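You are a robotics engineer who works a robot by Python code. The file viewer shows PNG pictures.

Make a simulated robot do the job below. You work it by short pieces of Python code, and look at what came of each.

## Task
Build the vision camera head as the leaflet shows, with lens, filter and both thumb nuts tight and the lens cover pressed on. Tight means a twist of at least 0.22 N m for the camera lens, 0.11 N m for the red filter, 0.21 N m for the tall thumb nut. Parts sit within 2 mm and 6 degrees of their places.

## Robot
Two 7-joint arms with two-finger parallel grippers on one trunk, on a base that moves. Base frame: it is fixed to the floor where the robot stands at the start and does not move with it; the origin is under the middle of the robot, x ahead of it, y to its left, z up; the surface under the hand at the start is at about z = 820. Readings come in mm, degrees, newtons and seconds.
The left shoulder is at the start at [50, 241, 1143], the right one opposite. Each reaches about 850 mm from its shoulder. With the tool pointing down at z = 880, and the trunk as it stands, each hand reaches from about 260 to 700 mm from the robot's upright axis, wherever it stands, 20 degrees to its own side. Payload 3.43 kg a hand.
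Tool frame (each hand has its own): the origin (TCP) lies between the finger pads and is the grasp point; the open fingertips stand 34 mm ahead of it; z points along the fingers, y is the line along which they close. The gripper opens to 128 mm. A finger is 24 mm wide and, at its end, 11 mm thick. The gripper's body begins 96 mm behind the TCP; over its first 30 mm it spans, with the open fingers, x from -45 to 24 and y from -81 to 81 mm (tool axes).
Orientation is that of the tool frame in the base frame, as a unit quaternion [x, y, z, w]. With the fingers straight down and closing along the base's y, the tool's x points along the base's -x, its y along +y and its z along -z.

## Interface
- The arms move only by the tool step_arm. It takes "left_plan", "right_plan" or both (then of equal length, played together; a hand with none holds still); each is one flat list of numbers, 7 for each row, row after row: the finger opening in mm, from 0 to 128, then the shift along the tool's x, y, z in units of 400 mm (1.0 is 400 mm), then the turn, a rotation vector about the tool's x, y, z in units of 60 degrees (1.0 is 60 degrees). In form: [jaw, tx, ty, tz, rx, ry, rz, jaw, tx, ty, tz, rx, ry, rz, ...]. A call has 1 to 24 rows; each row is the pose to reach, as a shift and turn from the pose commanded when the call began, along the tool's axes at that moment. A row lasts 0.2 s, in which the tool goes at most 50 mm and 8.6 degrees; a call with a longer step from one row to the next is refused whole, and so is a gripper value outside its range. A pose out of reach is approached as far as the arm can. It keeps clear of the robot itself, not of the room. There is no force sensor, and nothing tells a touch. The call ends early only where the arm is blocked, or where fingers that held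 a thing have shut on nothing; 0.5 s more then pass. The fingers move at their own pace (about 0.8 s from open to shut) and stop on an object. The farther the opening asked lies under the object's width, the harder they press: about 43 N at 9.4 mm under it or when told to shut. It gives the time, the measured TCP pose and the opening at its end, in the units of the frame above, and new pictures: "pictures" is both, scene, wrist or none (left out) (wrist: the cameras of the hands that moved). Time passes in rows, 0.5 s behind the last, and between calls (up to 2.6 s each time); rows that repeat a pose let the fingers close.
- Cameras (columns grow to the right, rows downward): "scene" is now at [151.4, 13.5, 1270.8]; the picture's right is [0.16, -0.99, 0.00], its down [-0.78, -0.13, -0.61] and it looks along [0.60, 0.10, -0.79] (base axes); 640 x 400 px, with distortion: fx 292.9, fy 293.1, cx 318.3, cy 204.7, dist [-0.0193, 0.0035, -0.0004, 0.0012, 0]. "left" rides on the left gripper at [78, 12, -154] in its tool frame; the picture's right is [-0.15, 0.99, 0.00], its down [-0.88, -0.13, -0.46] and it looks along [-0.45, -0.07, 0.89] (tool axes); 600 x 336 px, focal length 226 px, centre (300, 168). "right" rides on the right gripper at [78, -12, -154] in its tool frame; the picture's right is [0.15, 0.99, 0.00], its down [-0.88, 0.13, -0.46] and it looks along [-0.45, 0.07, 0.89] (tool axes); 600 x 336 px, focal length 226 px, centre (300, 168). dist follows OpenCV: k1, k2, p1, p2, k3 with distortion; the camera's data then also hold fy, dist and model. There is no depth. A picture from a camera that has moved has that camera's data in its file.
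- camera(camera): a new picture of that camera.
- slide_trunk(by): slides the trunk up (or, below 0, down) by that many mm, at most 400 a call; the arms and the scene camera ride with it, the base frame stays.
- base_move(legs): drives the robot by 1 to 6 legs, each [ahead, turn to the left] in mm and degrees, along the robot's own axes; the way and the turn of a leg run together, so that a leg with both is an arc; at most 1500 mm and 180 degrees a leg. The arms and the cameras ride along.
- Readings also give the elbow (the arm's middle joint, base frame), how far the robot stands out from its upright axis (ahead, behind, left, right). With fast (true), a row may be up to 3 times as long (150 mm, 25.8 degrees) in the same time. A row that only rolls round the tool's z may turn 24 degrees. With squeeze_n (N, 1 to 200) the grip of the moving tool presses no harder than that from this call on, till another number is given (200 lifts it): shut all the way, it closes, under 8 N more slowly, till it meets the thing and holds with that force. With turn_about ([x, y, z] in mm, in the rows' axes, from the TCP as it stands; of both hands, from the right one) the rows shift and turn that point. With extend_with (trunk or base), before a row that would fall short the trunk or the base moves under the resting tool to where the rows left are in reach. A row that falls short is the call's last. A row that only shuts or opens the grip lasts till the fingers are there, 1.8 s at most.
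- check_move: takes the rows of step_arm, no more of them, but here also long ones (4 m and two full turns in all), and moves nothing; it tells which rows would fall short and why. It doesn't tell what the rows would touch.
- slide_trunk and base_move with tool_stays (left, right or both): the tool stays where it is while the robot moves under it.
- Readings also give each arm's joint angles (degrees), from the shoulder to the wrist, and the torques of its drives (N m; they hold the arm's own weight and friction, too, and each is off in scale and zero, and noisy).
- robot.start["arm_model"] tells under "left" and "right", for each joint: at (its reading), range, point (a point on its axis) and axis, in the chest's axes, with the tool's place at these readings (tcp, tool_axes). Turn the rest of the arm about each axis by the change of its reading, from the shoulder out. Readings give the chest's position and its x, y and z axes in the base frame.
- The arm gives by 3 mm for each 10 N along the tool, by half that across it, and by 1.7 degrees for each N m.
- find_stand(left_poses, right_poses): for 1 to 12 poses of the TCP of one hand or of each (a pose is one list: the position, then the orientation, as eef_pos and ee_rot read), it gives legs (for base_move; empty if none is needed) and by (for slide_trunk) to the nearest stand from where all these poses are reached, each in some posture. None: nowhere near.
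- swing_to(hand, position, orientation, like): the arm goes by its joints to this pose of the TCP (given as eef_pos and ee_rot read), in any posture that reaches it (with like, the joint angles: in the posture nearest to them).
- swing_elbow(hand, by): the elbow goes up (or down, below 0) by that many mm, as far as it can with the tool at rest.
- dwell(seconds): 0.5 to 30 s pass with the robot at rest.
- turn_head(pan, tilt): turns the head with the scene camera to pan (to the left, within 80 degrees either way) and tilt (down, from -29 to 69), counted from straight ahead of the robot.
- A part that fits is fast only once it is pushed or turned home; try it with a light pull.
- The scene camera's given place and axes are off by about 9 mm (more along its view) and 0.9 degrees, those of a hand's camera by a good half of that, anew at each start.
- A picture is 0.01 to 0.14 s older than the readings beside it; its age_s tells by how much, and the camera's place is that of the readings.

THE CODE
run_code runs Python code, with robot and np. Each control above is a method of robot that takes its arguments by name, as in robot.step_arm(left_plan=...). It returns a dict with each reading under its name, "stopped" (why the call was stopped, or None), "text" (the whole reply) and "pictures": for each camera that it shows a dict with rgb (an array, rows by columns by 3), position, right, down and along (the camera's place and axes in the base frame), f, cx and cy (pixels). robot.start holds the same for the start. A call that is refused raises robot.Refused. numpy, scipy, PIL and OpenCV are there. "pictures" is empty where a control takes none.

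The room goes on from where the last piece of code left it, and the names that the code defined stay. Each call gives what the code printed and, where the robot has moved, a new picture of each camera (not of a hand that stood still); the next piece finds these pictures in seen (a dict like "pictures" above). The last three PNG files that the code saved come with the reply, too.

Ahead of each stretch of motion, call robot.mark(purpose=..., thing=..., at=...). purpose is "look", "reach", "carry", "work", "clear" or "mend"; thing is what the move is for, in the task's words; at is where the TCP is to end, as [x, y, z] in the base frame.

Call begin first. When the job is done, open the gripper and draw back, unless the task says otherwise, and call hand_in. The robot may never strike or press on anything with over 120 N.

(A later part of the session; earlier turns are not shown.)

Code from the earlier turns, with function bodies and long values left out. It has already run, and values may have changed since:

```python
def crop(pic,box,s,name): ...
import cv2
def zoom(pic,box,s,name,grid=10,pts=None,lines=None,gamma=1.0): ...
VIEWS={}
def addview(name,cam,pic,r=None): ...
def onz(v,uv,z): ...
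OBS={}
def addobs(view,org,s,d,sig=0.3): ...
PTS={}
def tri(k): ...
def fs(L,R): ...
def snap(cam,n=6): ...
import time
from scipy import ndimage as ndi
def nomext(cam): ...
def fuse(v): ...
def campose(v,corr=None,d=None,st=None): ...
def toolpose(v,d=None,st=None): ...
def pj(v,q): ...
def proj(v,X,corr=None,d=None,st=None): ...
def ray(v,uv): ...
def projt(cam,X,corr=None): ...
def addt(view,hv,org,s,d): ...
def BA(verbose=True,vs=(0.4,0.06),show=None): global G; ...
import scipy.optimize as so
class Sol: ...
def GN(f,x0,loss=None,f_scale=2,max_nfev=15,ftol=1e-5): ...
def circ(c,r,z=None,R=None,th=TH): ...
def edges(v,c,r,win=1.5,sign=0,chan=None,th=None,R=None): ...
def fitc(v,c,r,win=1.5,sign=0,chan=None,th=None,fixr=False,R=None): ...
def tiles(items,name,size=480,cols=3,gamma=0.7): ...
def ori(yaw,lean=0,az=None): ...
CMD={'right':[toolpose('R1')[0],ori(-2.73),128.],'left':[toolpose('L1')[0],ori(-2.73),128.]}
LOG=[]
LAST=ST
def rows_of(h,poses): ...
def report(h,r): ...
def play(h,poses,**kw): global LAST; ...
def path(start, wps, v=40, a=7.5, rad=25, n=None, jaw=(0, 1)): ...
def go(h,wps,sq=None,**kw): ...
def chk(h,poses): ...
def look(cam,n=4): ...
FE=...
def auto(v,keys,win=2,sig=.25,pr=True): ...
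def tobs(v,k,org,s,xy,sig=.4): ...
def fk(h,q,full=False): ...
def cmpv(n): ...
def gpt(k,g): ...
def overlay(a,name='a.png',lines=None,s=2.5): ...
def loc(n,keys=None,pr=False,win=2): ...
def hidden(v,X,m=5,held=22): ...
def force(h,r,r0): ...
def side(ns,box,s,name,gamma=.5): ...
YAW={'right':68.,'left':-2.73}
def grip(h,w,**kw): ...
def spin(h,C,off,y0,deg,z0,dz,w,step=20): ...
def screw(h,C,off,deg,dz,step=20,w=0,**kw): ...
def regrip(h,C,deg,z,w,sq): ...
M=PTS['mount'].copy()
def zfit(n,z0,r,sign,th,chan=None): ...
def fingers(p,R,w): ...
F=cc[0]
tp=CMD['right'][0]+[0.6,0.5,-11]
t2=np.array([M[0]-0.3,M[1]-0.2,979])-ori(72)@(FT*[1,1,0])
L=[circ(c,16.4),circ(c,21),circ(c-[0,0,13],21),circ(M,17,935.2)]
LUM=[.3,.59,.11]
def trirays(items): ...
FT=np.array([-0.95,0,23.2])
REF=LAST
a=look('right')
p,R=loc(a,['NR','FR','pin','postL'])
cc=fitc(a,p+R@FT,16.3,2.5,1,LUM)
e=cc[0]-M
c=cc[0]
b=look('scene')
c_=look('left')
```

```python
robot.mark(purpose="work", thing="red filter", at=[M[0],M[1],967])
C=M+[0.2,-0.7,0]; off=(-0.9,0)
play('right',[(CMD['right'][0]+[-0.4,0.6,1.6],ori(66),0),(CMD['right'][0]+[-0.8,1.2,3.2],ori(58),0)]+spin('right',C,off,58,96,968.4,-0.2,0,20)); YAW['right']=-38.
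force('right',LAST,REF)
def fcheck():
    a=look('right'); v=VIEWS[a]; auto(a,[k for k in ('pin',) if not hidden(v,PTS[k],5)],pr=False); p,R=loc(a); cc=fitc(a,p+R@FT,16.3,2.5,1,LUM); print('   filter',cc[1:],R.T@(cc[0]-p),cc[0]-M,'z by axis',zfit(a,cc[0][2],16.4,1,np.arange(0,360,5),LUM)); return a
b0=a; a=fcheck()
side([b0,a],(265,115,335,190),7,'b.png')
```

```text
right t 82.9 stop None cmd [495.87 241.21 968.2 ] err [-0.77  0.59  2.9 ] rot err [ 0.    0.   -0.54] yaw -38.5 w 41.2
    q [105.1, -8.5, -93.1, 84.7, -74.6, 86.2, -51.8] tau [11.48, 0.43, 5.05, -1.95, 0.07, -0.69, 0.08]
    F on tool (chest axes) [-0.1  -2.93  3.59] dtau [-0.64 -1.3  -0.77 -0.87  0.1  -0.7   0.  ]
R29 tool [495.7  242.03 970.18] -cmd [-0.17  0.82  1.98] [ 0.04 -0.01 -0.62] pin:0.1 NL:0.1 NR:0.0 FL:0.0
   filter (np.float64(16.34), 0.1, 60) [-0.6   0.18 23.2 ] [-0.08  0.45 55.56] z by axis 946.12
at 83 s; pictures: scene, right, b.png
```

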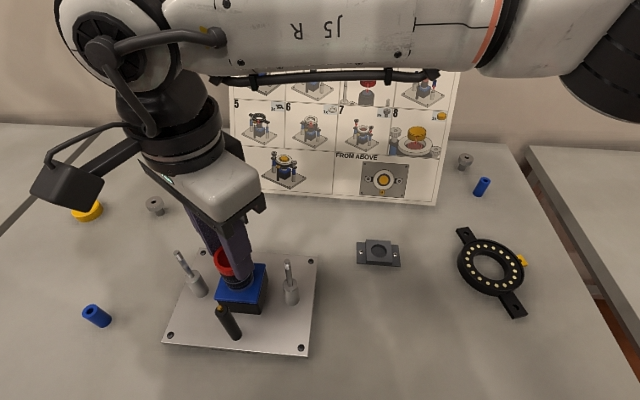

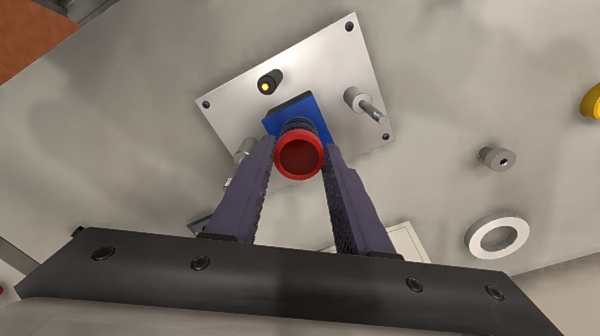

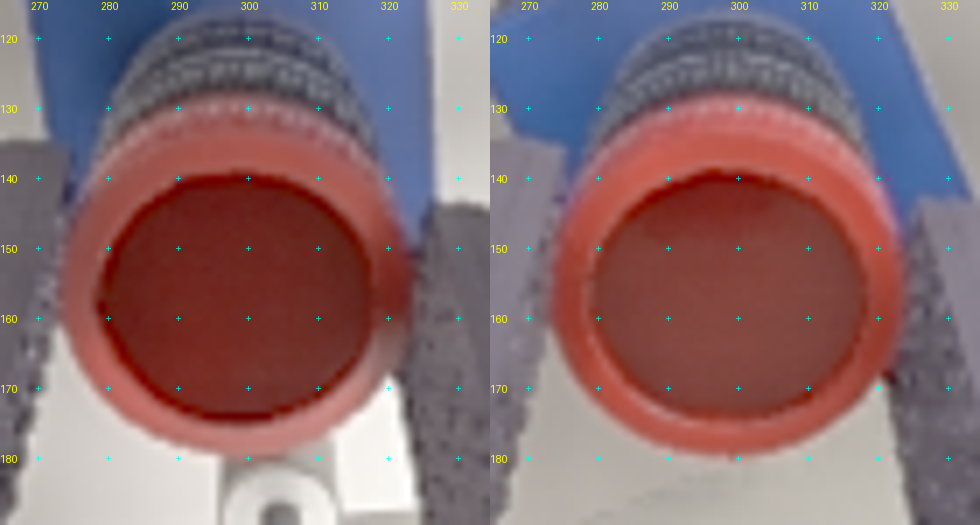

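```python
off=(-0.7,0)
def stroke(h,C,off,degs,dz,lim,sgn=1,**kw):
    for d in degs:
        r=screw(h,C,off,d,dz*d/360,step=22,**kw)
        if sgn*r[h+'_joint torques'][6]>lim: return True
    return False
t=stroke('right',C,off,(215,),-0.75,0.2); a=fcheck()
if not t:
    regrip('right',M-[0.2,1.2,0],325,968.3,56,12); b0=fcheck(); p,R=toolpose(b0); off=(R.T@(M-p))[:2]*[1,0]; print(off)
    t=stroke('right',C,off,(165,160),-0.9,0.2); a=fcheck()
side([b0,a],(265,115,335,190),7,'b.png')
```

```text
right t 85.3 stop None cmd [496.78 239.98 967.75] err [-0.58  1.42  1.15] rot err [ 0.09 -0.07 -0.58] yaw 106.4 w 41.2
    q [126.0, -13.1, -113.5, 85.1, -48.5, 66.7, 152.4] tau [11.13, 3.83, 3.53, -4.04, 0.08, -0.08, 0.08]
R30 tool [496.51 240.36 969.32] -cmd [-0.26  0.38  1.56] [ 0.05 -0.05 -0.55] NR:0.1 FL:0.1 FR:0.1
   filter (np.float64(16.53), 0.1, 59) [-1.14 -0.1  23.2 ] [-0.06  0.15 54.7 ] z by axis 946.58
right t 90.8 stop None cmd [496.17 240.15 968.3 ] err [-0.37  1.45  0.6 ] rot err [ 0.05  0.32 -0.23] yaw 71.8 w 41.3
    q [98.7, -8.2, -87.1, 84.9, -81.3, 92.4, -161.1] tau [13.0, 0.99, 6.01, -1.0, 0.01, 0.07, 0.06]
R31 tool [496.17 240.68 969.25] -cmd [-0.    0.52  0.95] [-0.02  0.26 -0.22] pin:0.1 NR:0.1 FR:0.2
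   filter (np.float64(16.53), 0.09, 58) [-0.83  0.13 23.2 ] [-0.18  0.14 54.64] z by axis 946.45
[-0.85 -0.  ]
right t 92.9 stop None cmd [496.62 241.5  967.89] err [-0.92  0.5   2.01] rot err [ 0.16 -0.   -0.56] yaw -93.6 w 41.5
    q [108.3, -8.6, -96.2, 84.9, -71.1, 82.9, 2.2] tau [12.11, 1.29, 4.92, -2.0, 0.36, -0.03, 0.14]
right t 94.9 stop None cmd [496.82 239.84 967.49] err [-0.72 -0.54  2.11] rot err [-0.07 -0.09 -0.58] yaw 106.4 w 41.5
    q [125.4, -13.0, -113.0, 85.0, -49.3, 67.2, 152.9] tau [10.72, 3.38, 3.36, -3.21, 0.13, -0.05, 0.09]
R32 tool [496.3  240.35 968.66] -cmd [-0.52  0.51  1.18] [-0.03 -0.03 -0.63] NR:0.0 FL:0.1 FR:0.0
   filter (np.float64(16.57), 0.09, 60) [-0.99 -0.09 23.2 ] [-0.25 -0.04 54.05] z by axis 945.76
at 95 s; pictures: scene, right, b.png
```

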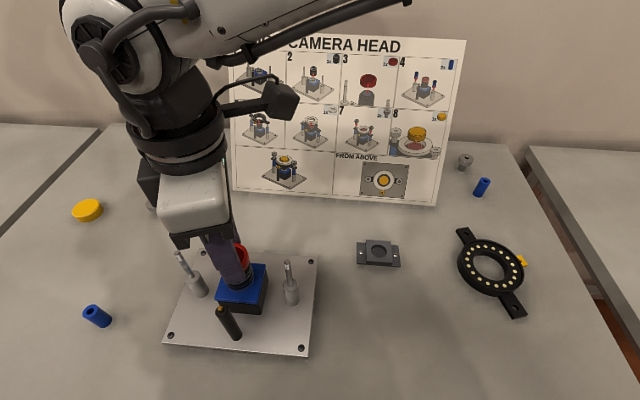

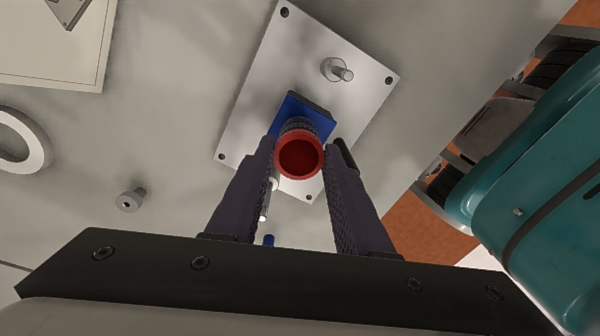

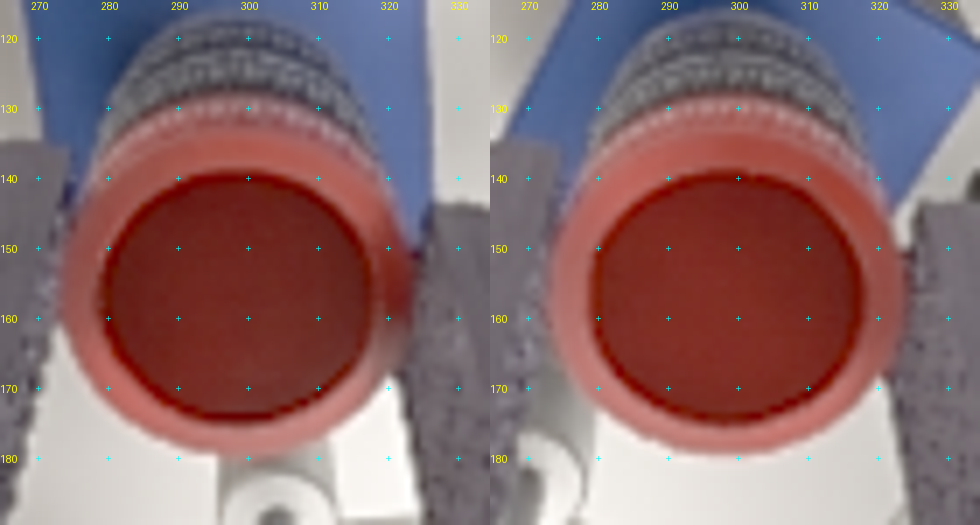

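```python
for z in (967.7,967.0,966.4):
    regrip('right',M-[0.0,0.8,0],325,z,56,12); b0=fcheck(); p,R=toolpose(b0); off=(R.T@(M-p))[:2]*[1,0]; print(off)
    t=stroke('right',C,off,(110,110,105),-0.8,0.22); a=fcheck()
    if t: break
side([b0,a],(265,115,335,190),7,'b.png')
```

```text
right t 100.4 stop None cmd [496.37 240.55 967.7 ] err [-0.17  1.25  0.6 ] rot err [ 0.04 -0.25 -0.14] yaw 71.9 w 41.1
    q [98.8, -8.2, -87.4, 85.3, -81.6, 91.9, -160.8] tau [12.05, 0.59, 6.24, -0.38, 0.69, 0.04, 0.03]
R33 tool [496.17 241.42 968.16] -cmd [-0.21  0.86  0.46] [ 0.1  -0.17 -0.2 ] pin:0.1 NR:0.0 FR:0.2
   filter (np.float64(16.64), 0.16, 58) [-0.57  0.13 23.2 ] [-0.09  0.69 53.55] z by axis 946.64
[ 0.2 -0. ]
right t 101.8 stop None cmd [496.73 240.53 967.46] err [-0.43  1.17  0.54] rot err [ 0.07 -0.15 -0.17] yaw -38.2 w 41.1
    q [104.3, -8.3, -92.6, 85.1, -75.7, 86.6, -51.9] tau [11.53, 0.83, 5.95, -1.16, 0.74, 0.23, 0.12]
right t 103.3 stop None cmd [496.41 240.55 967.21] err [-0.11  1.25  0.59] rot err [-0.14  0.08 -0.2 ] yaw -148.2 w 41.1
    q [112.3, -9.3, -100.6, 85.0, -66.4, 78.7, 55.3] tau [12.92, 2.56, 6.32, -1.89, 0.75, 0.05, 0.13]
right t 104.8 stop None cmd [496.52 240.84 966.98] err [ 0.58 -0.44 -0.68] rot err [-0.07 -0.09 -0.58] yaw 106.4 w 41.1
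    q [124.7, -13.1, -112.5, 85.0, -50.4, 67.5, 153.6] tau [11.57, 2.93, 5.37, -3.82, 0.78, -0.29, 0.07]
R34 tool [496.26 241.24 966.66] -cmd [-0.26  0.39 -0.32] [-0.08 -0.08 -0.66] NR:0.0 FL:0.1 FR:0.1
   filter (np.float64(16.65), 0.09, 60) [-0.68 -0.03 23.2 ] [-0.24  0.51 52.04] z by axis 944.89
right t 110.7 stop None cmd [496.37 240.55 967.  ] err [ 1.03  0.35 -0.3 ] rot err [-0.03 -0.16  0.02] yaw 72.0 w 41.5
    q [98.0, -8.4, -86.9, 85.0, -82.4, 92.6, -161.0] tau [12.58, -0.29, 6.15, -0.22, 0.71, 0.04, 0.05]
R35 tool [496.4  241.97 967.14] -cmd [0.03 1.41 0.14] [ 0.01 -0.07  0.  ] pin:0.1 NR:0.1 FR:0.1
   filter (np.float64(16.53), 0.1, 58) [ 0.29  0.06 23.2 ] [-0.09  0.36 52.53] z by axis 944.71
[ 0.63 -0.  ]
right t 112.2 stop None cmd [497.07 240.27 966.76] err [ 0.23  0.23 -0.36] rot err [-0.07  0.15 -0.07] yaw -38.1 w 41.5
    q [102.7, -8.6, -91.6, 84.5, -76.9, 88.0, -52.0] tau [13.07, 1.27, 6.15, -2.55, -0.12, -0.43, 0.25]
R36 tool [496.39 241.62 966.95] -cmd [-0.68  1.35  0.19] [-0.19  0.19 -0.1 ] pin:0.0 NL:0.0 NR:0.1 FL:0.1
   filter (np.float64(16.51), 0.09, 58) [-0.2   0.26 23.2 ] [ 0.26  0.27 52.33] z by axis 943.78
at 112 s; pictures: scene, right, b.png
```

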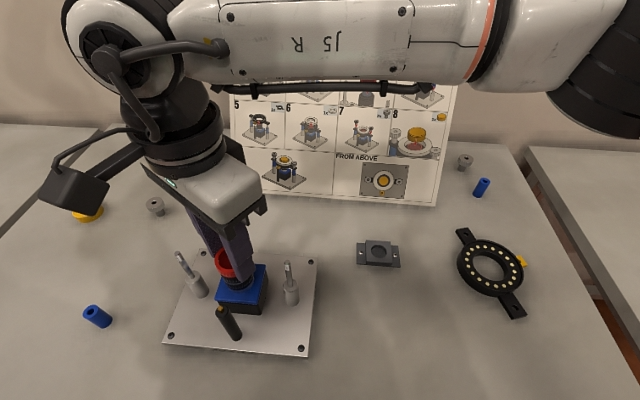

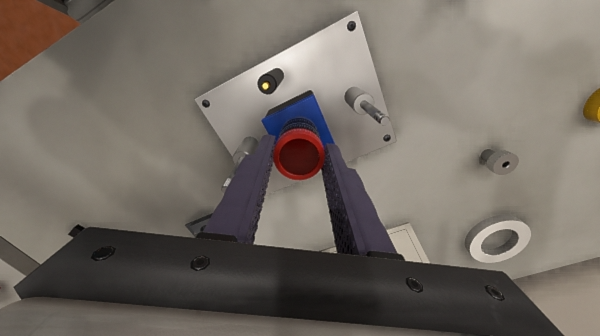

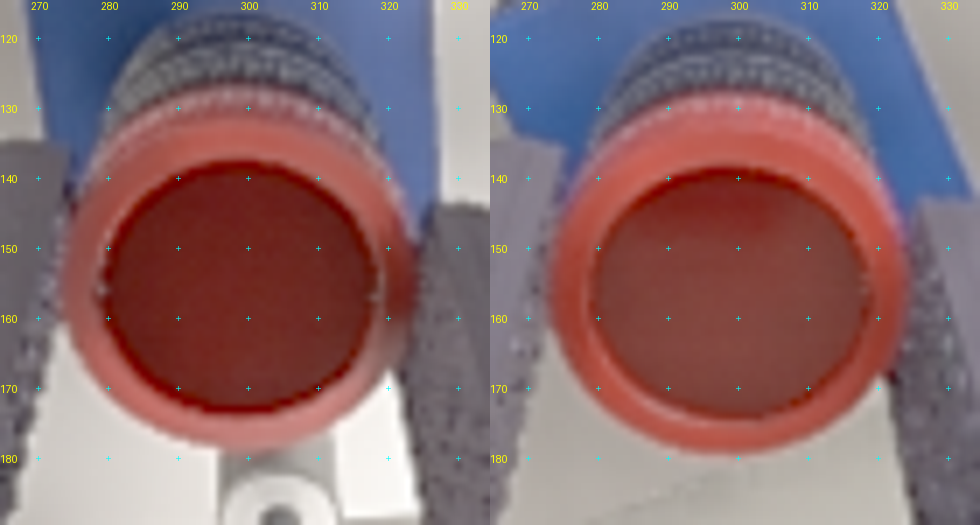

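```python
r=screw('right',C,(0,0),15,0,step=5,squeeze_n=13); a=fcheck()
```

```text
right t 113.2 stop None cmd [496.57 240.65 966.76] err [ 0.33  0.25 -0.56] rot err [-0.21  0.1   0.02] yaw -53.0 w 41.4
    q [104.4, -8.7, -93.1, 84.8, -75.3, 86.4, -37.2] tau [12.52, 0.96, 6.24, -1.58, 0.25, -0.27, 0.15]
R37 tool [496.23 242.   966.73] -cmd [-0.34  1.35 -0.03] [-0.22  0.04 -0.05] pin:0.2 NL:0.1 NR:0.1 FL:0.1
   filter (np.float64(16.35), 0.08, 59) [-0.68  0.03 23.2 ] [ 0.28  0.03 52.11] z by axis 943.85
at 113 s; pictures: scene, right
```

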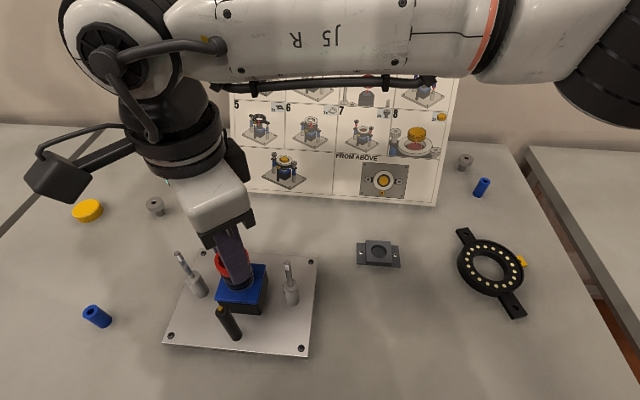

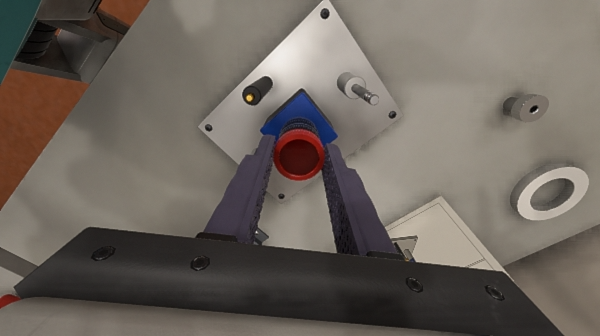

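```python
r=screw('right',C,(0,0),8,0,step=2,squeeze_n=18); b0=a; a=fcheck()
side(['R35',b0,a],(265,115,335,190),7,'b.png',gamma=1)
```

```text
right t 114.4 stop None cmd [496.57 240.65 966.76] err [ 0.33  0.25 -0.56] rot err [-0.06 -0.1   0.59] yaw -60.4 w 41.2
    q [104.8, -8.4, -93.5, 85.2, -75.0, 85.6, -29.7] tau [12.77, 2.83, 5.33, -1.25, 0.48, 0.56, 0.34]
R38 tool [496.07 242.1  966.77] -cmd [-0.5   1.44  0.02] [ 0.02 -0.12  0.54] pin:0.2 NL:0.1 NR:0.1 FL:0.2
   filter (np.float64(16.38), 0.09, 60) [-0.7   0.01 23.2 ] [ 0.1   0.15 52.16] z by axis 943.49
at 114 s; pictures: scene, right, b.png
```

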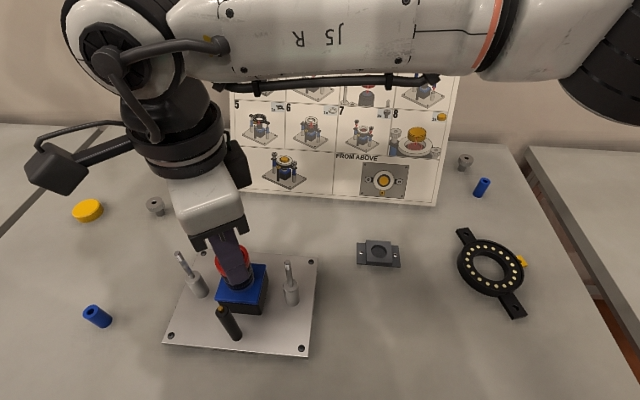

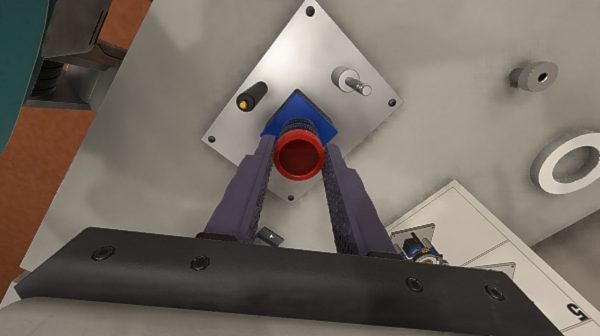

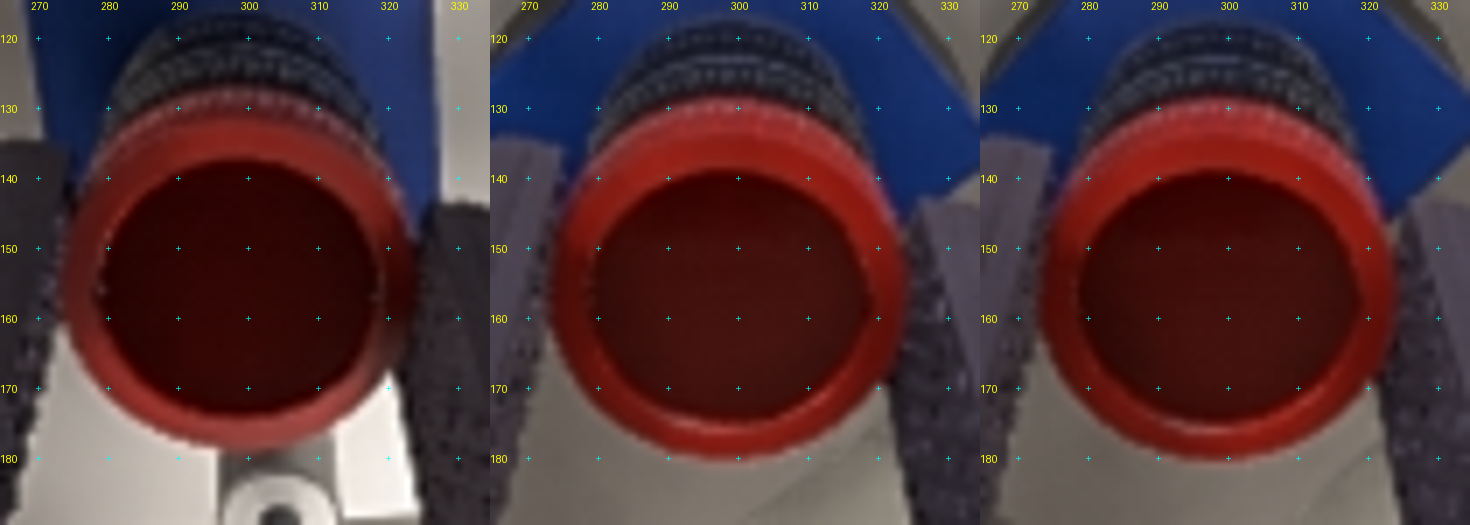

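```python
def vis(n,X,m=12):
    v=VIEWS[n]; H,W=v['rgb'].shape[:2]; u=proj(v,X); p,R=campose(v)
    return m<u[0]<W-m and m<u[1]<H-m and (X-p)@R[:,2]>0 and not hidden(v,X,6)
for k,f in (('postL','a.png'),('postR','b.png')):
    ns=[n for n in ('R1','R2','R4','R7','R8','R10','R11','R17','R18','R22','R24','R26','R29','R30','R37','R38') if vis(n,PTS[k])]
    print(k,ns)
    tiles([(n,PTS[k],9,[circ(PTS[k],3.0),circ(PTS[k]-[0,0,1.2],4.0)]) for n in ns],f,size=300,cols=5,gamma=1)
```

```text
postL ['R1', 'R4', 'R7', 'R10', 'R17', 'R18', 'R26', 'R29', 'R37', 'R38']
postR ['R1', 'R2', 'R4', 'R8', 'R11', 'R22', 'R24', 'R26', 'R30']
at 114 s; pictures: a.png, b.png
```

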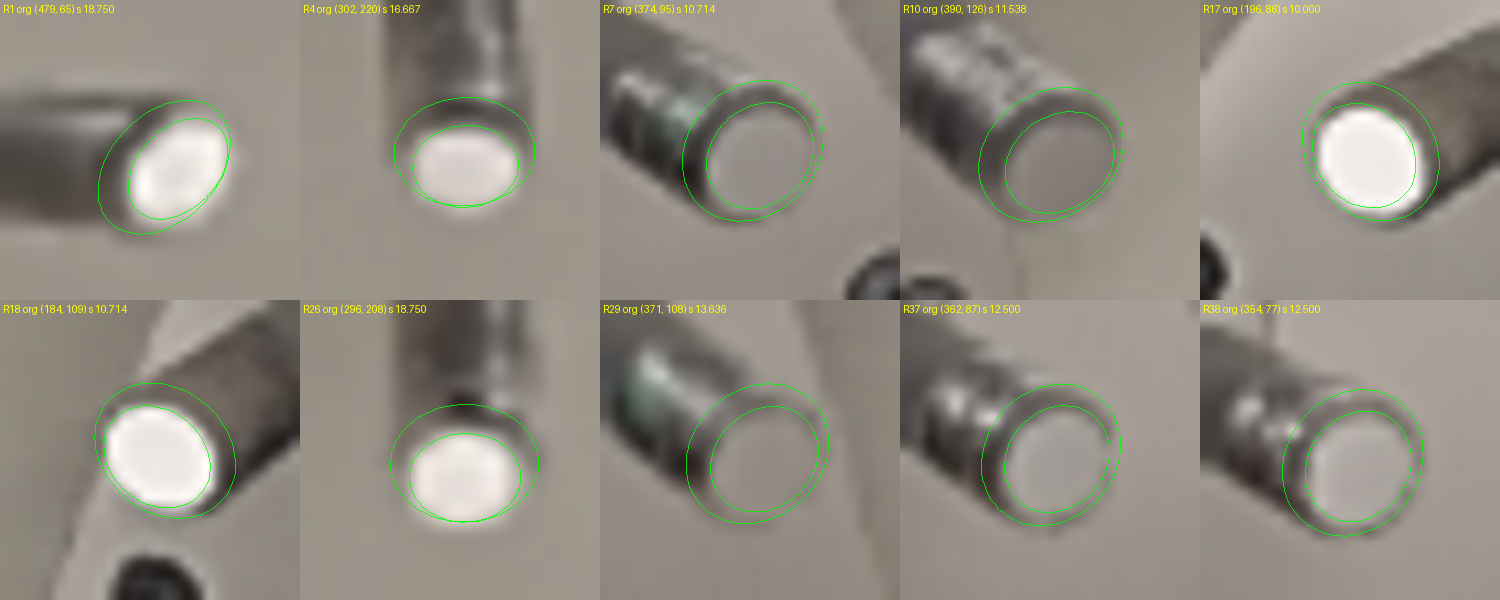

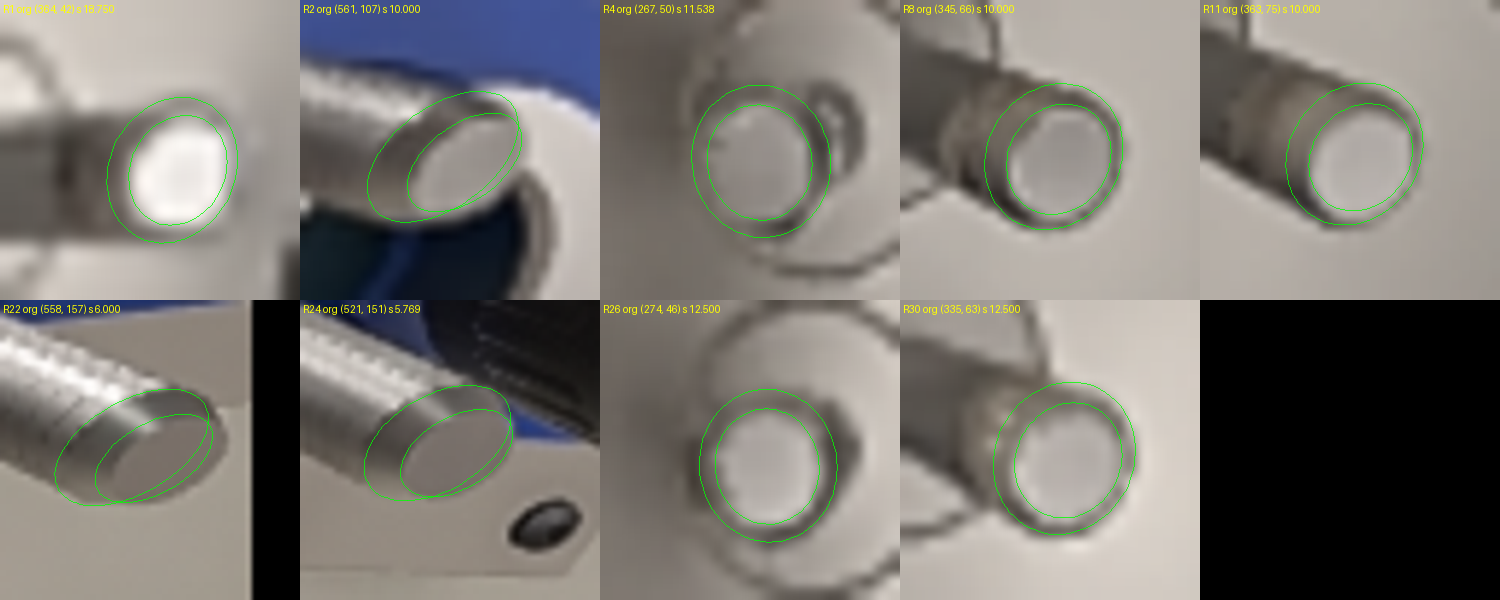

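```python
FE['postL']=(3.0,-1,None); FE['postR']=(3.0,-1,None)
for n in ('R1','R17','R18'): auto(n,['postL'])
for n in ('R1','R8','R11','R26','R30'): auto(n,['postR'],win=1.2)
OBS['R22','postR']=(np.array([558+165/6-.5,157+158/6-.5]),.6); OBS['R24','postR']=(np.array([521+159/5.769-.5,151+152/5.769-.5]),.5)
for n in ('R18','R17','R0','R1','L0','L1','S4'): auto(n,['spL'])
FE['diff']=(28,1,None)
for n in ('R7','R29','R37','S4','L1','S0'):
    c,r_,e,m=fitc(n,PTS['diff'],28,4,1); print(n,c,r_,e,m, fitc(n,c,45,3,-1))
def leds(n,c,r=34.5,ph=0):
    v=VIEWS[n]; g=np.asarray(v['rgb'],float)@LUM; H,W=g.shape; out=[]
    mask=np.zeros((H,W),np.uint8); cv2.fillPoly(mask,[np.round(proj(v,circ(c,r+6.5))).astype(np.int32)],1); cv2.fillPoly(mask,[np.round(proj(v,circ(c,r-6.5))).astype(np.int32)],0)
    lo,hi=np.percentile(g[mask>0],[30,97]); lab,k=ndi.label((g>(lo+hi)/2)&(mask>0))
    ar=ndi.sum(np.ones_like(g),lab,range(1,k+1))
    for i in range(1,k+1):
        m=ndi.binary_dilation(lab==i); ys,xs=np.nonzero(m)
        if .45*np.median(ar)<ar[i-1]<2*np.median(ar) and xs.min()>0 and ys.min()>0 and xs.max()<W-1:
            w=np.clip((g[m]-lo)/(hi-lo)-.15,0,.6); out.append([(xs*w).sum()/w.sum(),(ys*w).sum()/w.sum()])
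    return np.array(out)
RC=(PTS['rF']+PTS['rN'])/2; print(RC)
for n in ('S0','S4','R1','R2','R3','R0'):
    uv=leds(n,[RC[0],RC[1],838]); X=onz(n,uv,838)[:,:2]
    s=so.least_squares(lambda x:np.linalg.norm(X-x[:2],axis=1)-x[2],[RC[0],RC[1],35],loss='cauchy',f_scale=.4); d=X-s.x[:2]
    print(n,len(uv),s.x,np.median(np.abs(s.fun)),np.degrees(np.angle(np.sum(np.exp(18j*np.arctan2(d[:,1],d[:,0]))))/18))
```

```text
R1 postL [0.22 0.11 0.  ] 3.06 0.12 60 
R17 postL [-0.01 -0.52  0.  ] 3.05 0.06 60 
R18 postL [ 0.09 -0.21  0.  ] 3.07 0.06 60 
R1 postR [0.32 0.2  0.  ] 2.94 0.11 60 
R8 postR [-0.2   0.18  0.  ] 2.95 0.06 60 
R11 postR [-0.33  0.33  0.  ] 2.94 0.06 60 
R26 postR [-0.13  0.2   0.  ] 2.98 0.07 60 
R30 postR [-0.04  0.41  0.  ] 2.9 0.08 60 
R18 spL [ 0.91 -0.52  0.  ] 4.27 0.09 60 
R17 spL [ 0.77 -0.68  0.  ] 4.3 0.08 53 
R0 spL [ 0.19 -0.53  0.  ] 3.85 0.19 60 
R1 spL [ 0.59 -0.63  0.  ] 4.04 0.12 55 
L0 spL [ 0.21 -0.17  0.  ] 2.96 0.02 60 REJ
L1 spL [0.04 0.01 0.  ] 4.05 0.0 60 
S4 spL [-0.14 -0.45  0.  ] 4.61 0.17 60 
R7 [838.97 430.52 831.58] 28.99 0.18 60 (array([839.59, 430.68, 831.58]), np.float64(47.38), 0.13, 45)
R29 [839.45 431.05 831.58] 29.09 0.18 60 (array([839.85, 431.26, 831.58]), np.float64(47.45), 0.19, 60)
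R37 [838.17 430.94 831.58] 29.08 0.18 60 (array([838.74, 431.06, 831.58]), np.float64(47.3), 0.15, 60)
S4 [837.34 431.08 831.58] 28.77 0.23 60 (array([837.91, 431.15, 831.58]), np.float64(47.09), 0.23, 60)
L1 [838.24 430.25 831.58] 28.42 0.27 60 (array([838.42, 430.36, 831.58]), np.float64(47.71), 0.26, 48)
S0 [837.66 431.26 831.58] 28.86 0.32 60 (array([838.36, 431.38, 831.58]), np.float64(47.03), 0.33, 60)
[ 555.03 -159.94  827.14]
S0 18 [ 551.86 -158.95   37.63] 0.11199656216423293 -7.258156160147557
S4 18 [ 552.61 -157.62   37.5 ] 0.07384560142387286 -7.22566087512175
R1 18 [ 554.62 -157.63   37.52] 0.08338758218603814 -7.193627139183288
R2 14 [ 554.18 -157.9    37.3 ] 0.020192235864058716 -7.185473687919528
R3 13 [ 554.13 -157.24   37.02] 0.09601042665784831 -7.100855227101908
R0 9 [ 553.78 -158.62   37.49] 0.03512683870553701 -7.191192246718583
at 114 s; pictures: none, as the robot has not moved
```

```python
def ledfit(n,c,fixr=None):
    uv=leds(n,c,37); X=onz(n,uv,c[2])[:,:2]
    s=so.least_squares(lambda x:np.linalg.norm(X-x[:2],axis=1)-x[2],[c[0],c[1],37],loss='cauchy',f_scale=.4); d=X-s.x[:2]; ok=np.abs(s.fun)<1; d=d[ok]
    return np.r_[s.x[:2],c[2]],round(s.x[2],2),round(np.degrees(np.angle(np.sum(np.exp(18j*np.arctan2(d[:,1],d[:,0]))))/18),2),int(ok.sum())
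for n in ('S0','S4','R1','R2','R3','R0'):
    c=ledfit(n,[553.5,-158,838])[0]; OBS[n,'ringC']=(proj(n,c),.2)
for n in ('R7','R29','R37','S4','L1','S0'):
    c=fitc(n,PTS['diff'],29,4,1)[0]; c2=fitc(n,c,47.3,3,-1)[0]; OBS[n,'diff']=(proj(n,(c+c2)/2),.25)
for k in list(OBS):
    if k[0] in ('R19','R20','R23','S13','S14','S12','L8','L9','L7'): OBS.pop(k)
auto('R22',['FR'],pr=False)
t=time.time(); BA(vs=(.5,.06),show=[]); print(time.time()-t)
for k in PTS: print(k,PTS[k])
M=PTS['mount'].copy()
print([ledfit(n,PTS['ringC']) for n in ('S4','R1','R2','R3')])
c=PTS['spL']; tiles([(n,c-[0,0,20],35,[circ(c,4.3),circ(c,9),circ(c,9,820)]) for n in ('R18','S4','R1')]+[(n,PTS['spR']-[0,0,20],35,[circ(PTS['spR'],4.3),circ(PTS['spR'],9),circ(PTS['spR'],9,820)]) for n in ('R3',)]+[(n,PTS['postR']-[0,0,50],60,[circ(PTS['postR'],11,877),circ(PTS['postR'],11,831),circ(PTS['postR'],4,930)]) for n in ('R24','R2')],'a.png',gamma=.8)
```

```text
cost 97.8 550 G [  23.47 -105.55   53.23   29.21   11.57   64.94   33.82] stand {0: array([ 0.31,  0.14, -0.  ]), 1: array([0., 0., 0.])}
scene [ 0.56  3.51 10.25 -0.44 -0.09 -0.77] [0.58 0.74 0.74 0.07 0.07 0.06]
left [ 3.32  4.52  1.02 -0.21 -0.15 -0.22] [0.12 0.3  0.58 0.06 0.05 0.05]
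right [ 0.36 -0.83  6.94  0.32  0.13 -0.05] [0.09 0.28 0.56 0.03 0.03 0.04]
tool res [0.58 0.1  0.94 0.29 0.29 0.22 0.35 0.63 0.87 0.33 0.23 0.66 0.98 0.68 1.72 0.16 0.57 0.64 0.47 1.13 1.01 0.8  0.38 0.11 0.27 0.45 0.58 0.34 0.49 0.85 0.65]
2.903822898864746
FL [571.73 329.93 832.26]
FR [558.31 142.69 832.26]
NL [434.3  339.77 832.26]
NR [420.93 152.48 832.25]
bFL [527.59 268.16 882.18]
bFR [523.68 209.71 881.77]
bNL [468.76 273.55 880.36]
bNR [464.76 213.61 882.58]
cover [666.88 588.99 835.92]
hL [582.8   55.25 824.21]
hR [578.5   -4.95 824.48]
lens [581.32  24.99 878.12]
lfp [713.62   3.46 842.35]
lfy [726.84   2.3  864.65]
mount [496.37 241.26 891.84]
nutL [669.39 445.65 854.18]
pin [436.71 245.56 930.11]
postL [501.53 313.03 945.58]
postR [491.22 169.51 945.57]
rF [ 624.87 -144.12  827.8 ]
rN [ 484.5  -175.35  828.  ]
spL [455.74 452.79 859.08]
diff [837.32 430.14 833.  ]
nutR [ 813.64 -195.59  855.58]
spR [ 734.73 -206.4   859.23]
filt0 [459.62  17.54 833.36]
ringC [ 554.57 -159.84  835.24]
[(array([ 554.3 , -159.74,  835.24]), np.float64(37.82), np.float64(-7.26), 18), (array([ 554.7 , -159.65,  835.24]), np.float64(37.84), np.float64(-7.23), 18), (array([ 554.54, -159.89,  835.24]), np.float64(37.85), np.float64(-7.24), 14), (array([ 554.55, -159.84,  835.24]), np.float64(37.89), np.float64(-7.24), 13)]
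at 114 s; pictures: a.png
```

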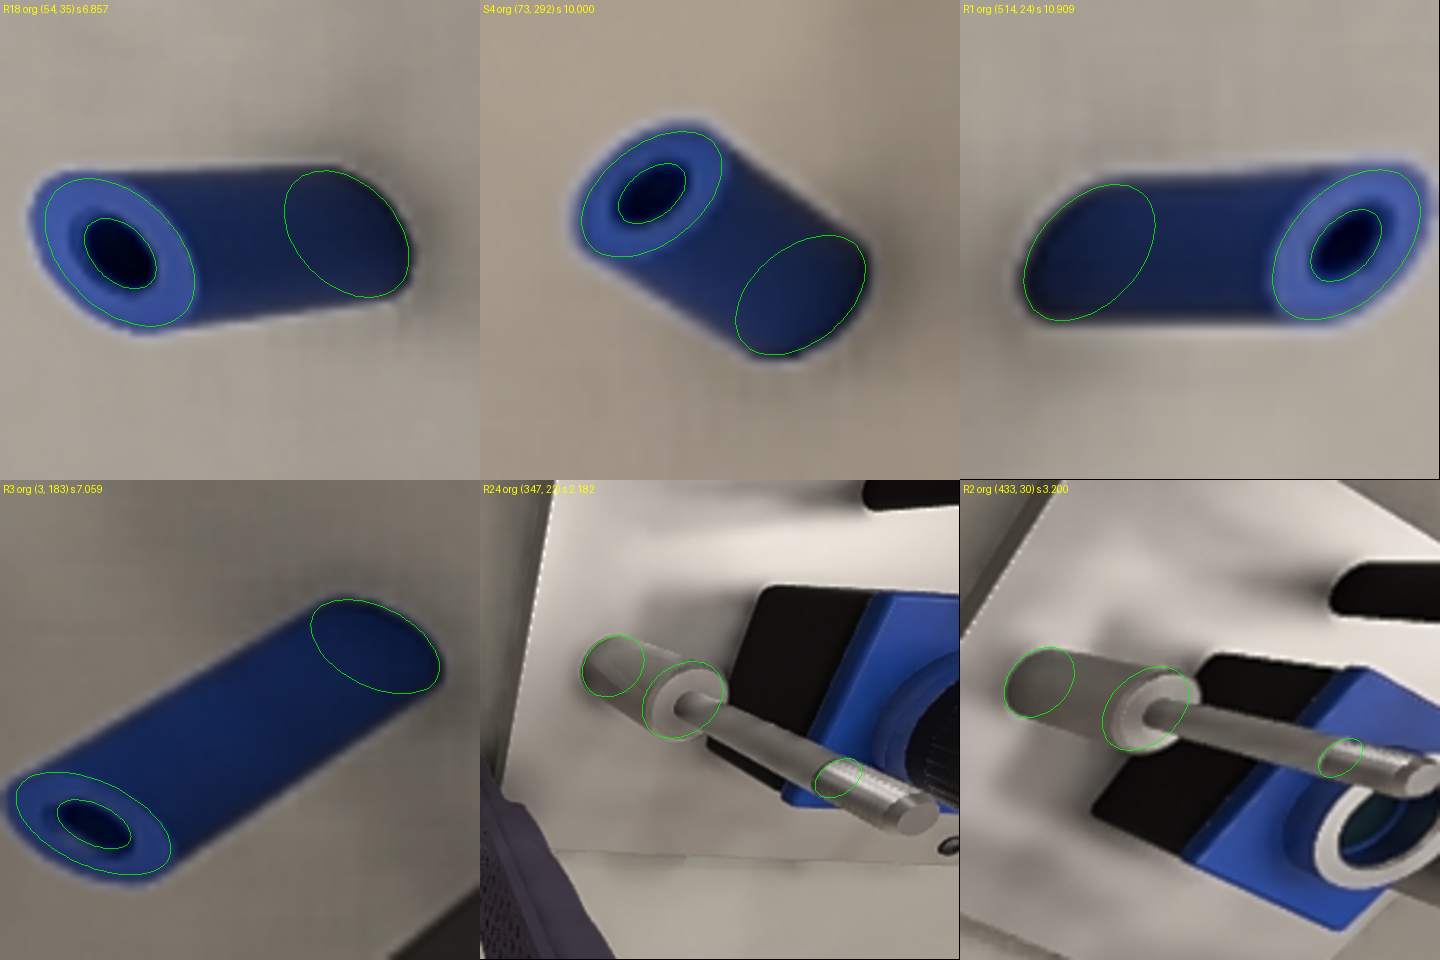

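```python
def play2(pl,pr,**kw):
    global LAST
    n=max(len(pl),len(pr)); pl=list(pl)+[pl[-1]]*(n-len(pl)); pr=list(pr)+[pr[-1]]*(n-len(pr))
    for i in range(0,n,24):
        A,B=pl[i:i+24],pr[i:i+24]; r=robot.step_arm(left_plan=rows_of('left',A),right_plan=rows_of('right',B),**kw); LAST=r
        for h,ch in (('left',A),('right',B)):
            CMD[h]=[np.array(ch[-1][0],float),ch[-1][1],ch[-1][2]]; LOG.append((h,CMD[h],r)); report(h,r)
        if r['stopped']: print(r['text']); raise RuntimeError('stopped')
    return r
SL=PTS['spL'].copy(); SR=PTS['spR'].copy(); PL=PTS['postL'].copy(); PR=PTS['postR'].copy()
p0=CMD['right'][0]
wr=[((p0[0],p0[1],1020),ori(-61),58),((660,-150,1010),ori(-61),44),((SR[0],SR[1],960),ori(-61),44),((SR[0],SR[1],902),ori(-61),44)]
wl=[((SL[0],SL[1],980),ori(-4),44),((SL[0],SL[1],902),ori(-4),44)]
c1=chk('right',wr+[((SR[0],SR[1],872),ori(-61),44)])
c2=chk('left',wl+[((SL[0],SL[1],872),ori(-4),44),((SL[0],SL[1],1010),ori(-4),44),((PL[0],PL[1],1010),ori(-4),44),((PL[0],PL[1],932),ori(-4),44)])
assert 'every row' in c1['text'] and 'every row' in c2['text']
robot.mark(purpose="clear", thing="red filter", at=[p0[0],p0[1],1020])
grip('right',58)
robot.mark(purpose="reach", thing="blue spacers", at=[SR[0],SR[1],872])
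pr_=path(CMD['right'],wr,v=44,rad=35); play2(path(CMD['left'],wl,n=len(pr_),rad=35),pr_); YAW.update(left=-4.,right=-61.)
a=look('right'); b=look('left'); pa,Ra=loc(a); pb,Rb=loc(b)
for n,c,p in ((a,SR,pa),(b,SL,pb)):
    cc=fitc(n,c,4.3,3,1,LUM); print(n,cc,cc[0]-c,cc[0]-p)
overlay(a,'a.png',s=2); overlay(b,'b.png',s=2)
```

```text
every row is in reach
left hand would fall short: row 5, 6 (row 5: the arm would meet the other arm; short by 28.0 mm and 0.0 degrees; the last pose is in reach with the trunk moved by -50.0 mm; with extend_with the robot looks for a place from which the rows are in reach)
Traceback (most recent call last):
  File "code53", line 17, in <module>
    assert 'every row' in c1['text'] and 'every row' in c2['text']
           ^^^^^^^^^^^^^^^^^^^^^^^^^^^^^^^^^^^^^^^^^^^^^^^^^^^^^^^
AssertionError
at 114 s; pictures: scene
```

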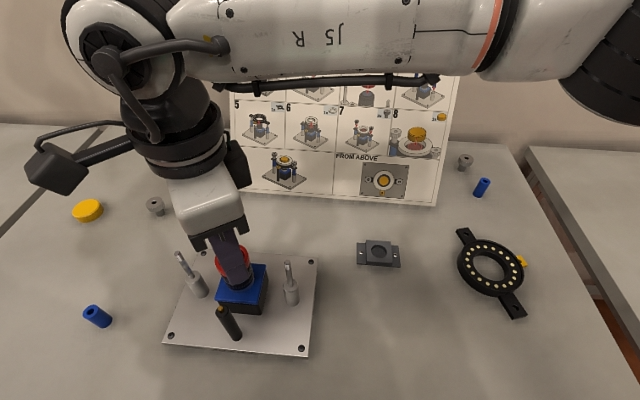

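```python
robot.mark(purpose="clear", thing="red filter", at=[p0[0],p0[1],1020])
grip('right',58)
robot.mark(purpose="reach", thing="blue spacers", at=[SR[0],SR[1],872])
pr_=path(CMD['right'],wr,v=44,rad=35); play2(path(CMD['left'],wl,n=len(pr_),rad=35),pr_); YAW.update(left=-4.,right=-61.)
a=look('right'); b=look('left'); pa,Ra=loc(a); pb,Rb=loc(b)
for n,c,p in ((a,SR,pa),(b,SL,pb)):
    cc=fitc(n,c,4.3,3,1,LUM); print(n,cc,cc[0]-c,cc[0]-p)
overlay(a,'a.png',s=2); overlay(b,'b.png',s=2)
```

```text
right t 115.1 stop None cmd [496.57 240.65 966.76] err [-1.37 -0.65  0.14] rot err [ 0.1  -0.06  0.07] yaw -60.9 w 58.4
    q [104.8, -8.2, -93.6, 85.4, -75.0, 85.6, -29.2] tau [13.01, 1.91, 5.92, -1.98, 0.01, 0.01, 0.1]
left t 119.0 stop None cmd [455.74 452.79 902.  ] err [-2.14  0.91 -0.1 ] rot err [-0.   -0.11  0.1 ] yaw -3.9 w 44.8
    q [-15.3, 109.3, 6.1, 136.2, 96.1, -69.8, 47.6] tau [5.17, 4.84, 5.38, -1.26, 0.06, -0.02, 0.06]
right t 119.0 stop None cmd [ 734.73 -206.4   902.  ] err [-0.33 -0.    0.2 ] rot err [-0.04  0.16 -0.34] yaw -61.3 w 44.3
    q [92.5, 32.4, -97.0, 51.9, -84.7, 86.9, -102.2] tau [16.51, -0.55, 4.96, -1.37, 0.11, 0.02, 0.01]
R39 tool [ 734.08 -206.14  901.69] -cmd [-0.65  0.26 -0.31] [ 0.04  0.22 -0.4 ] 
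L10 tool [454.55 453.52 902.08] -cmd [-1.2   0.73  0.08] [ 0.03 -0.13  0.13] NL:0.2 NR:0.1
R39 (array([ 734.86, -207.42,  859.23]), np.float64(4.61), 0.1, 60) [ 0.13 -1.03  0.  ] [  0.78  -1.29 -42.46]
L10 (array([455.37, 452.78, 859.08]), np.float64(4.28), 0.09, 60) [-0.37 -0.01  0.  ] [  0.82  -0.74 -43.  ]
at 119 s; pictures: scene, right, left, a.png, b.png
```

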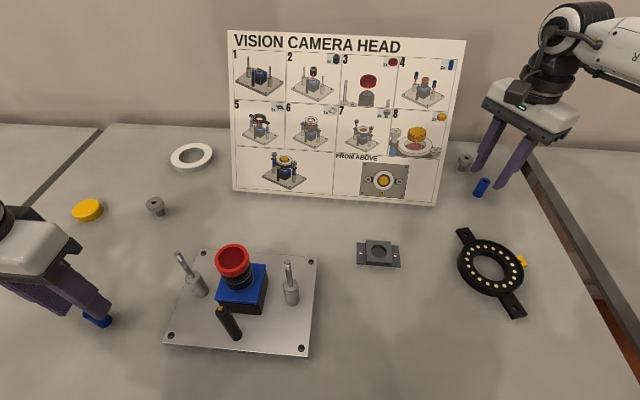

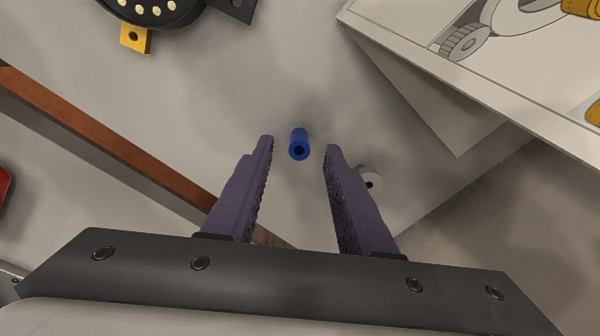

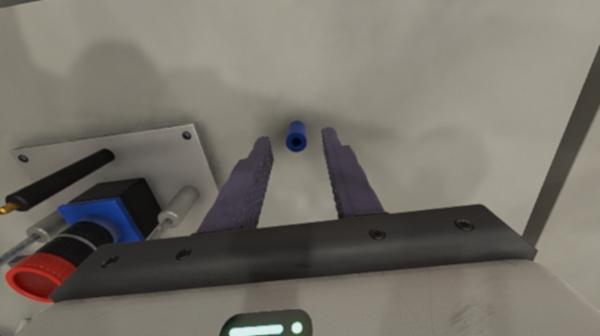

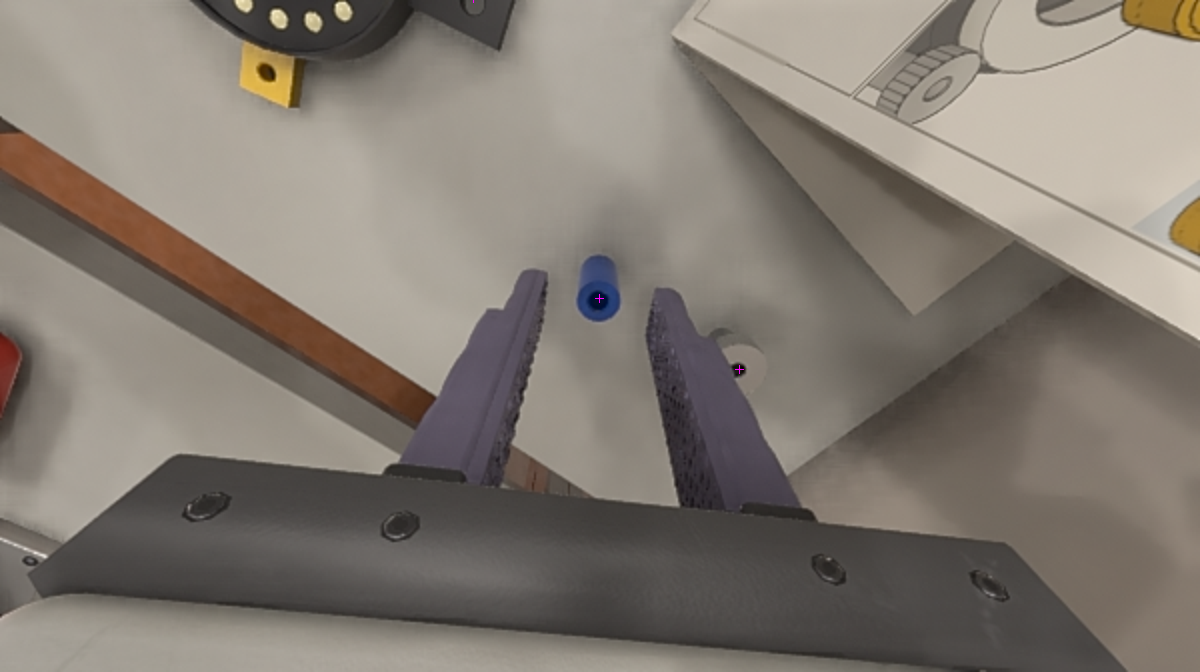

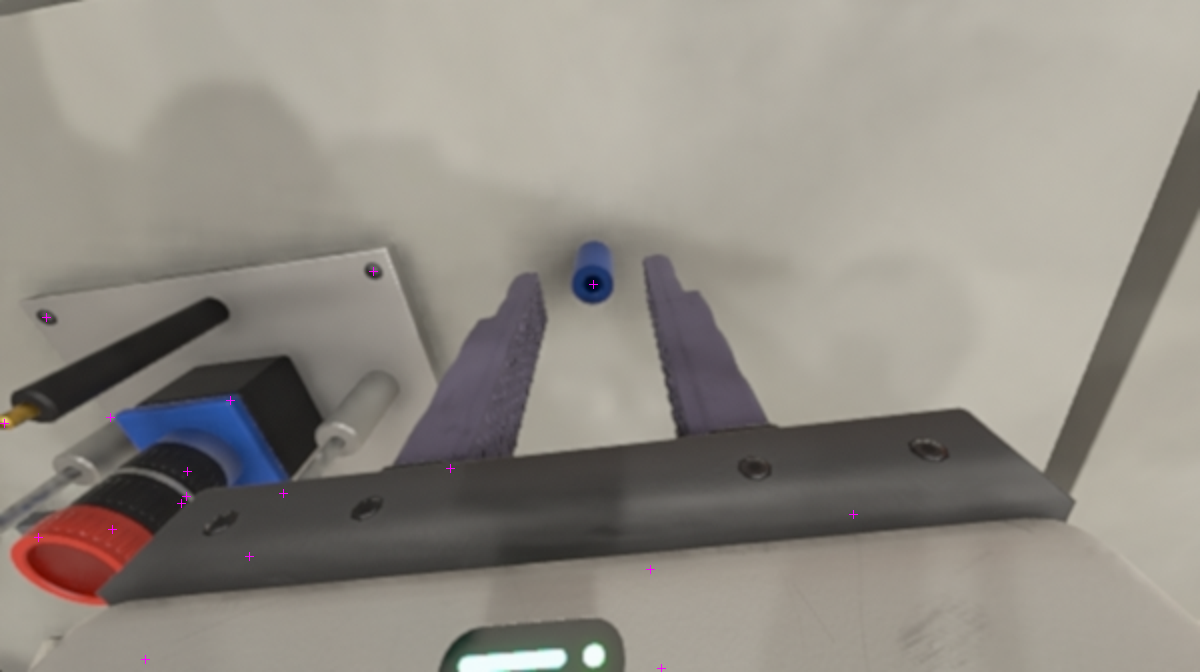

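```python
tl=CMD['left'][0]+[0.8,-0.7,-30]; tr=CMD['right'][0]+[0.7,-1.0,-30]
pl_=path(CMD['left'],[(tl,ori(-4),44)],v=16)+[(tl,ori(-4),0)]; pr_=path(CMD['right'],[(tr,ori(-61),44)],v=16)+[(tr,ori(-61),0)]
play2(pl_,pr_,squeeze_n=15)
a=look('right'); b=look('left'); pa,Ra=loc(a); pb,Rb=loc(b); HT={}
SL[2]=SR[2]=859.8
for h,n,c,p,R in (('right',a,SR,pa,Ra),('left',b,SL,pb,Rb)):
    cc=fitc(n,c,4.3,3,1,LUM); HT[h]=R.T@(cc[0]-p); y=YAW[h]
    c2=fitc(n,cc[0],10,2,1,LUM,th=y+np.arange(-55,56,3),fixr=True); c3=fitc(n,cc[0]-[0,0,39.3],10,2,1,LUM,th=y+180+np.arange(-60,61,3),fixr=True)
    print(n,cc,HT[h],R.T@(c2[0]-p),R.T@(c3[0]-p))
side([a,b],(265,110,335,190),7,'b.png',gamma=.8)
```

```text
left t 122.4 stop None cmd [456.54 452.09 872.  ] err [ 0.96 -0.59 -0.8 ] rot err [-0.   -0.11  0.1 ] yaw -3.9 w 19.1
    q [-24.9, 110.9, 8.2, 135.4, 90.9, -64.0, 50.1] tau [5.37, 4.66, 5.12, -0.63, 0.01, -0.02, 0.07]
right t 122.4 stop None cmd [ 735.43 -207.4   872.  ] err [-2.03  0.1   1.3 ] rot err [0.17 0.3  0.07] yaw -60.9 w 19.4
    q [89.6, 32.3, -97.3, 51.5, -85.3, 84.1, -103.0] tau [17.02, 0.01, 4.7, -0.62, 0.07, 0.09, 0.02]
R40 tool [ 733.84 -206.96  873.38] -cmd [-1.59  0.43  1.38] [0.22 0.25 0.07] 
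L11 tool [457.07 451.24 871.04] -cmd [ 0.53 -0.85 -0.96] [ 0.02 -0.11  0.09] NL:0.0
R40 (array([ 734.32, -207.18,  859.8 ]), np.float64(4.66), 0.19, 58) [-0.49  0.34 13.58] [-1.03 -0.07 13.57] [-1.25 -0.01 52.87]
L11 (array([455.32, 450.8 , 859.8 ]), np.float64(4.45), 0.09, 56) [ 1.74 -0.56 11.24] [ 1.78  0.04 11.24] [ 1.14  0.15 50.54]
at 122 s; pictures: scene, right, left, b.png
```

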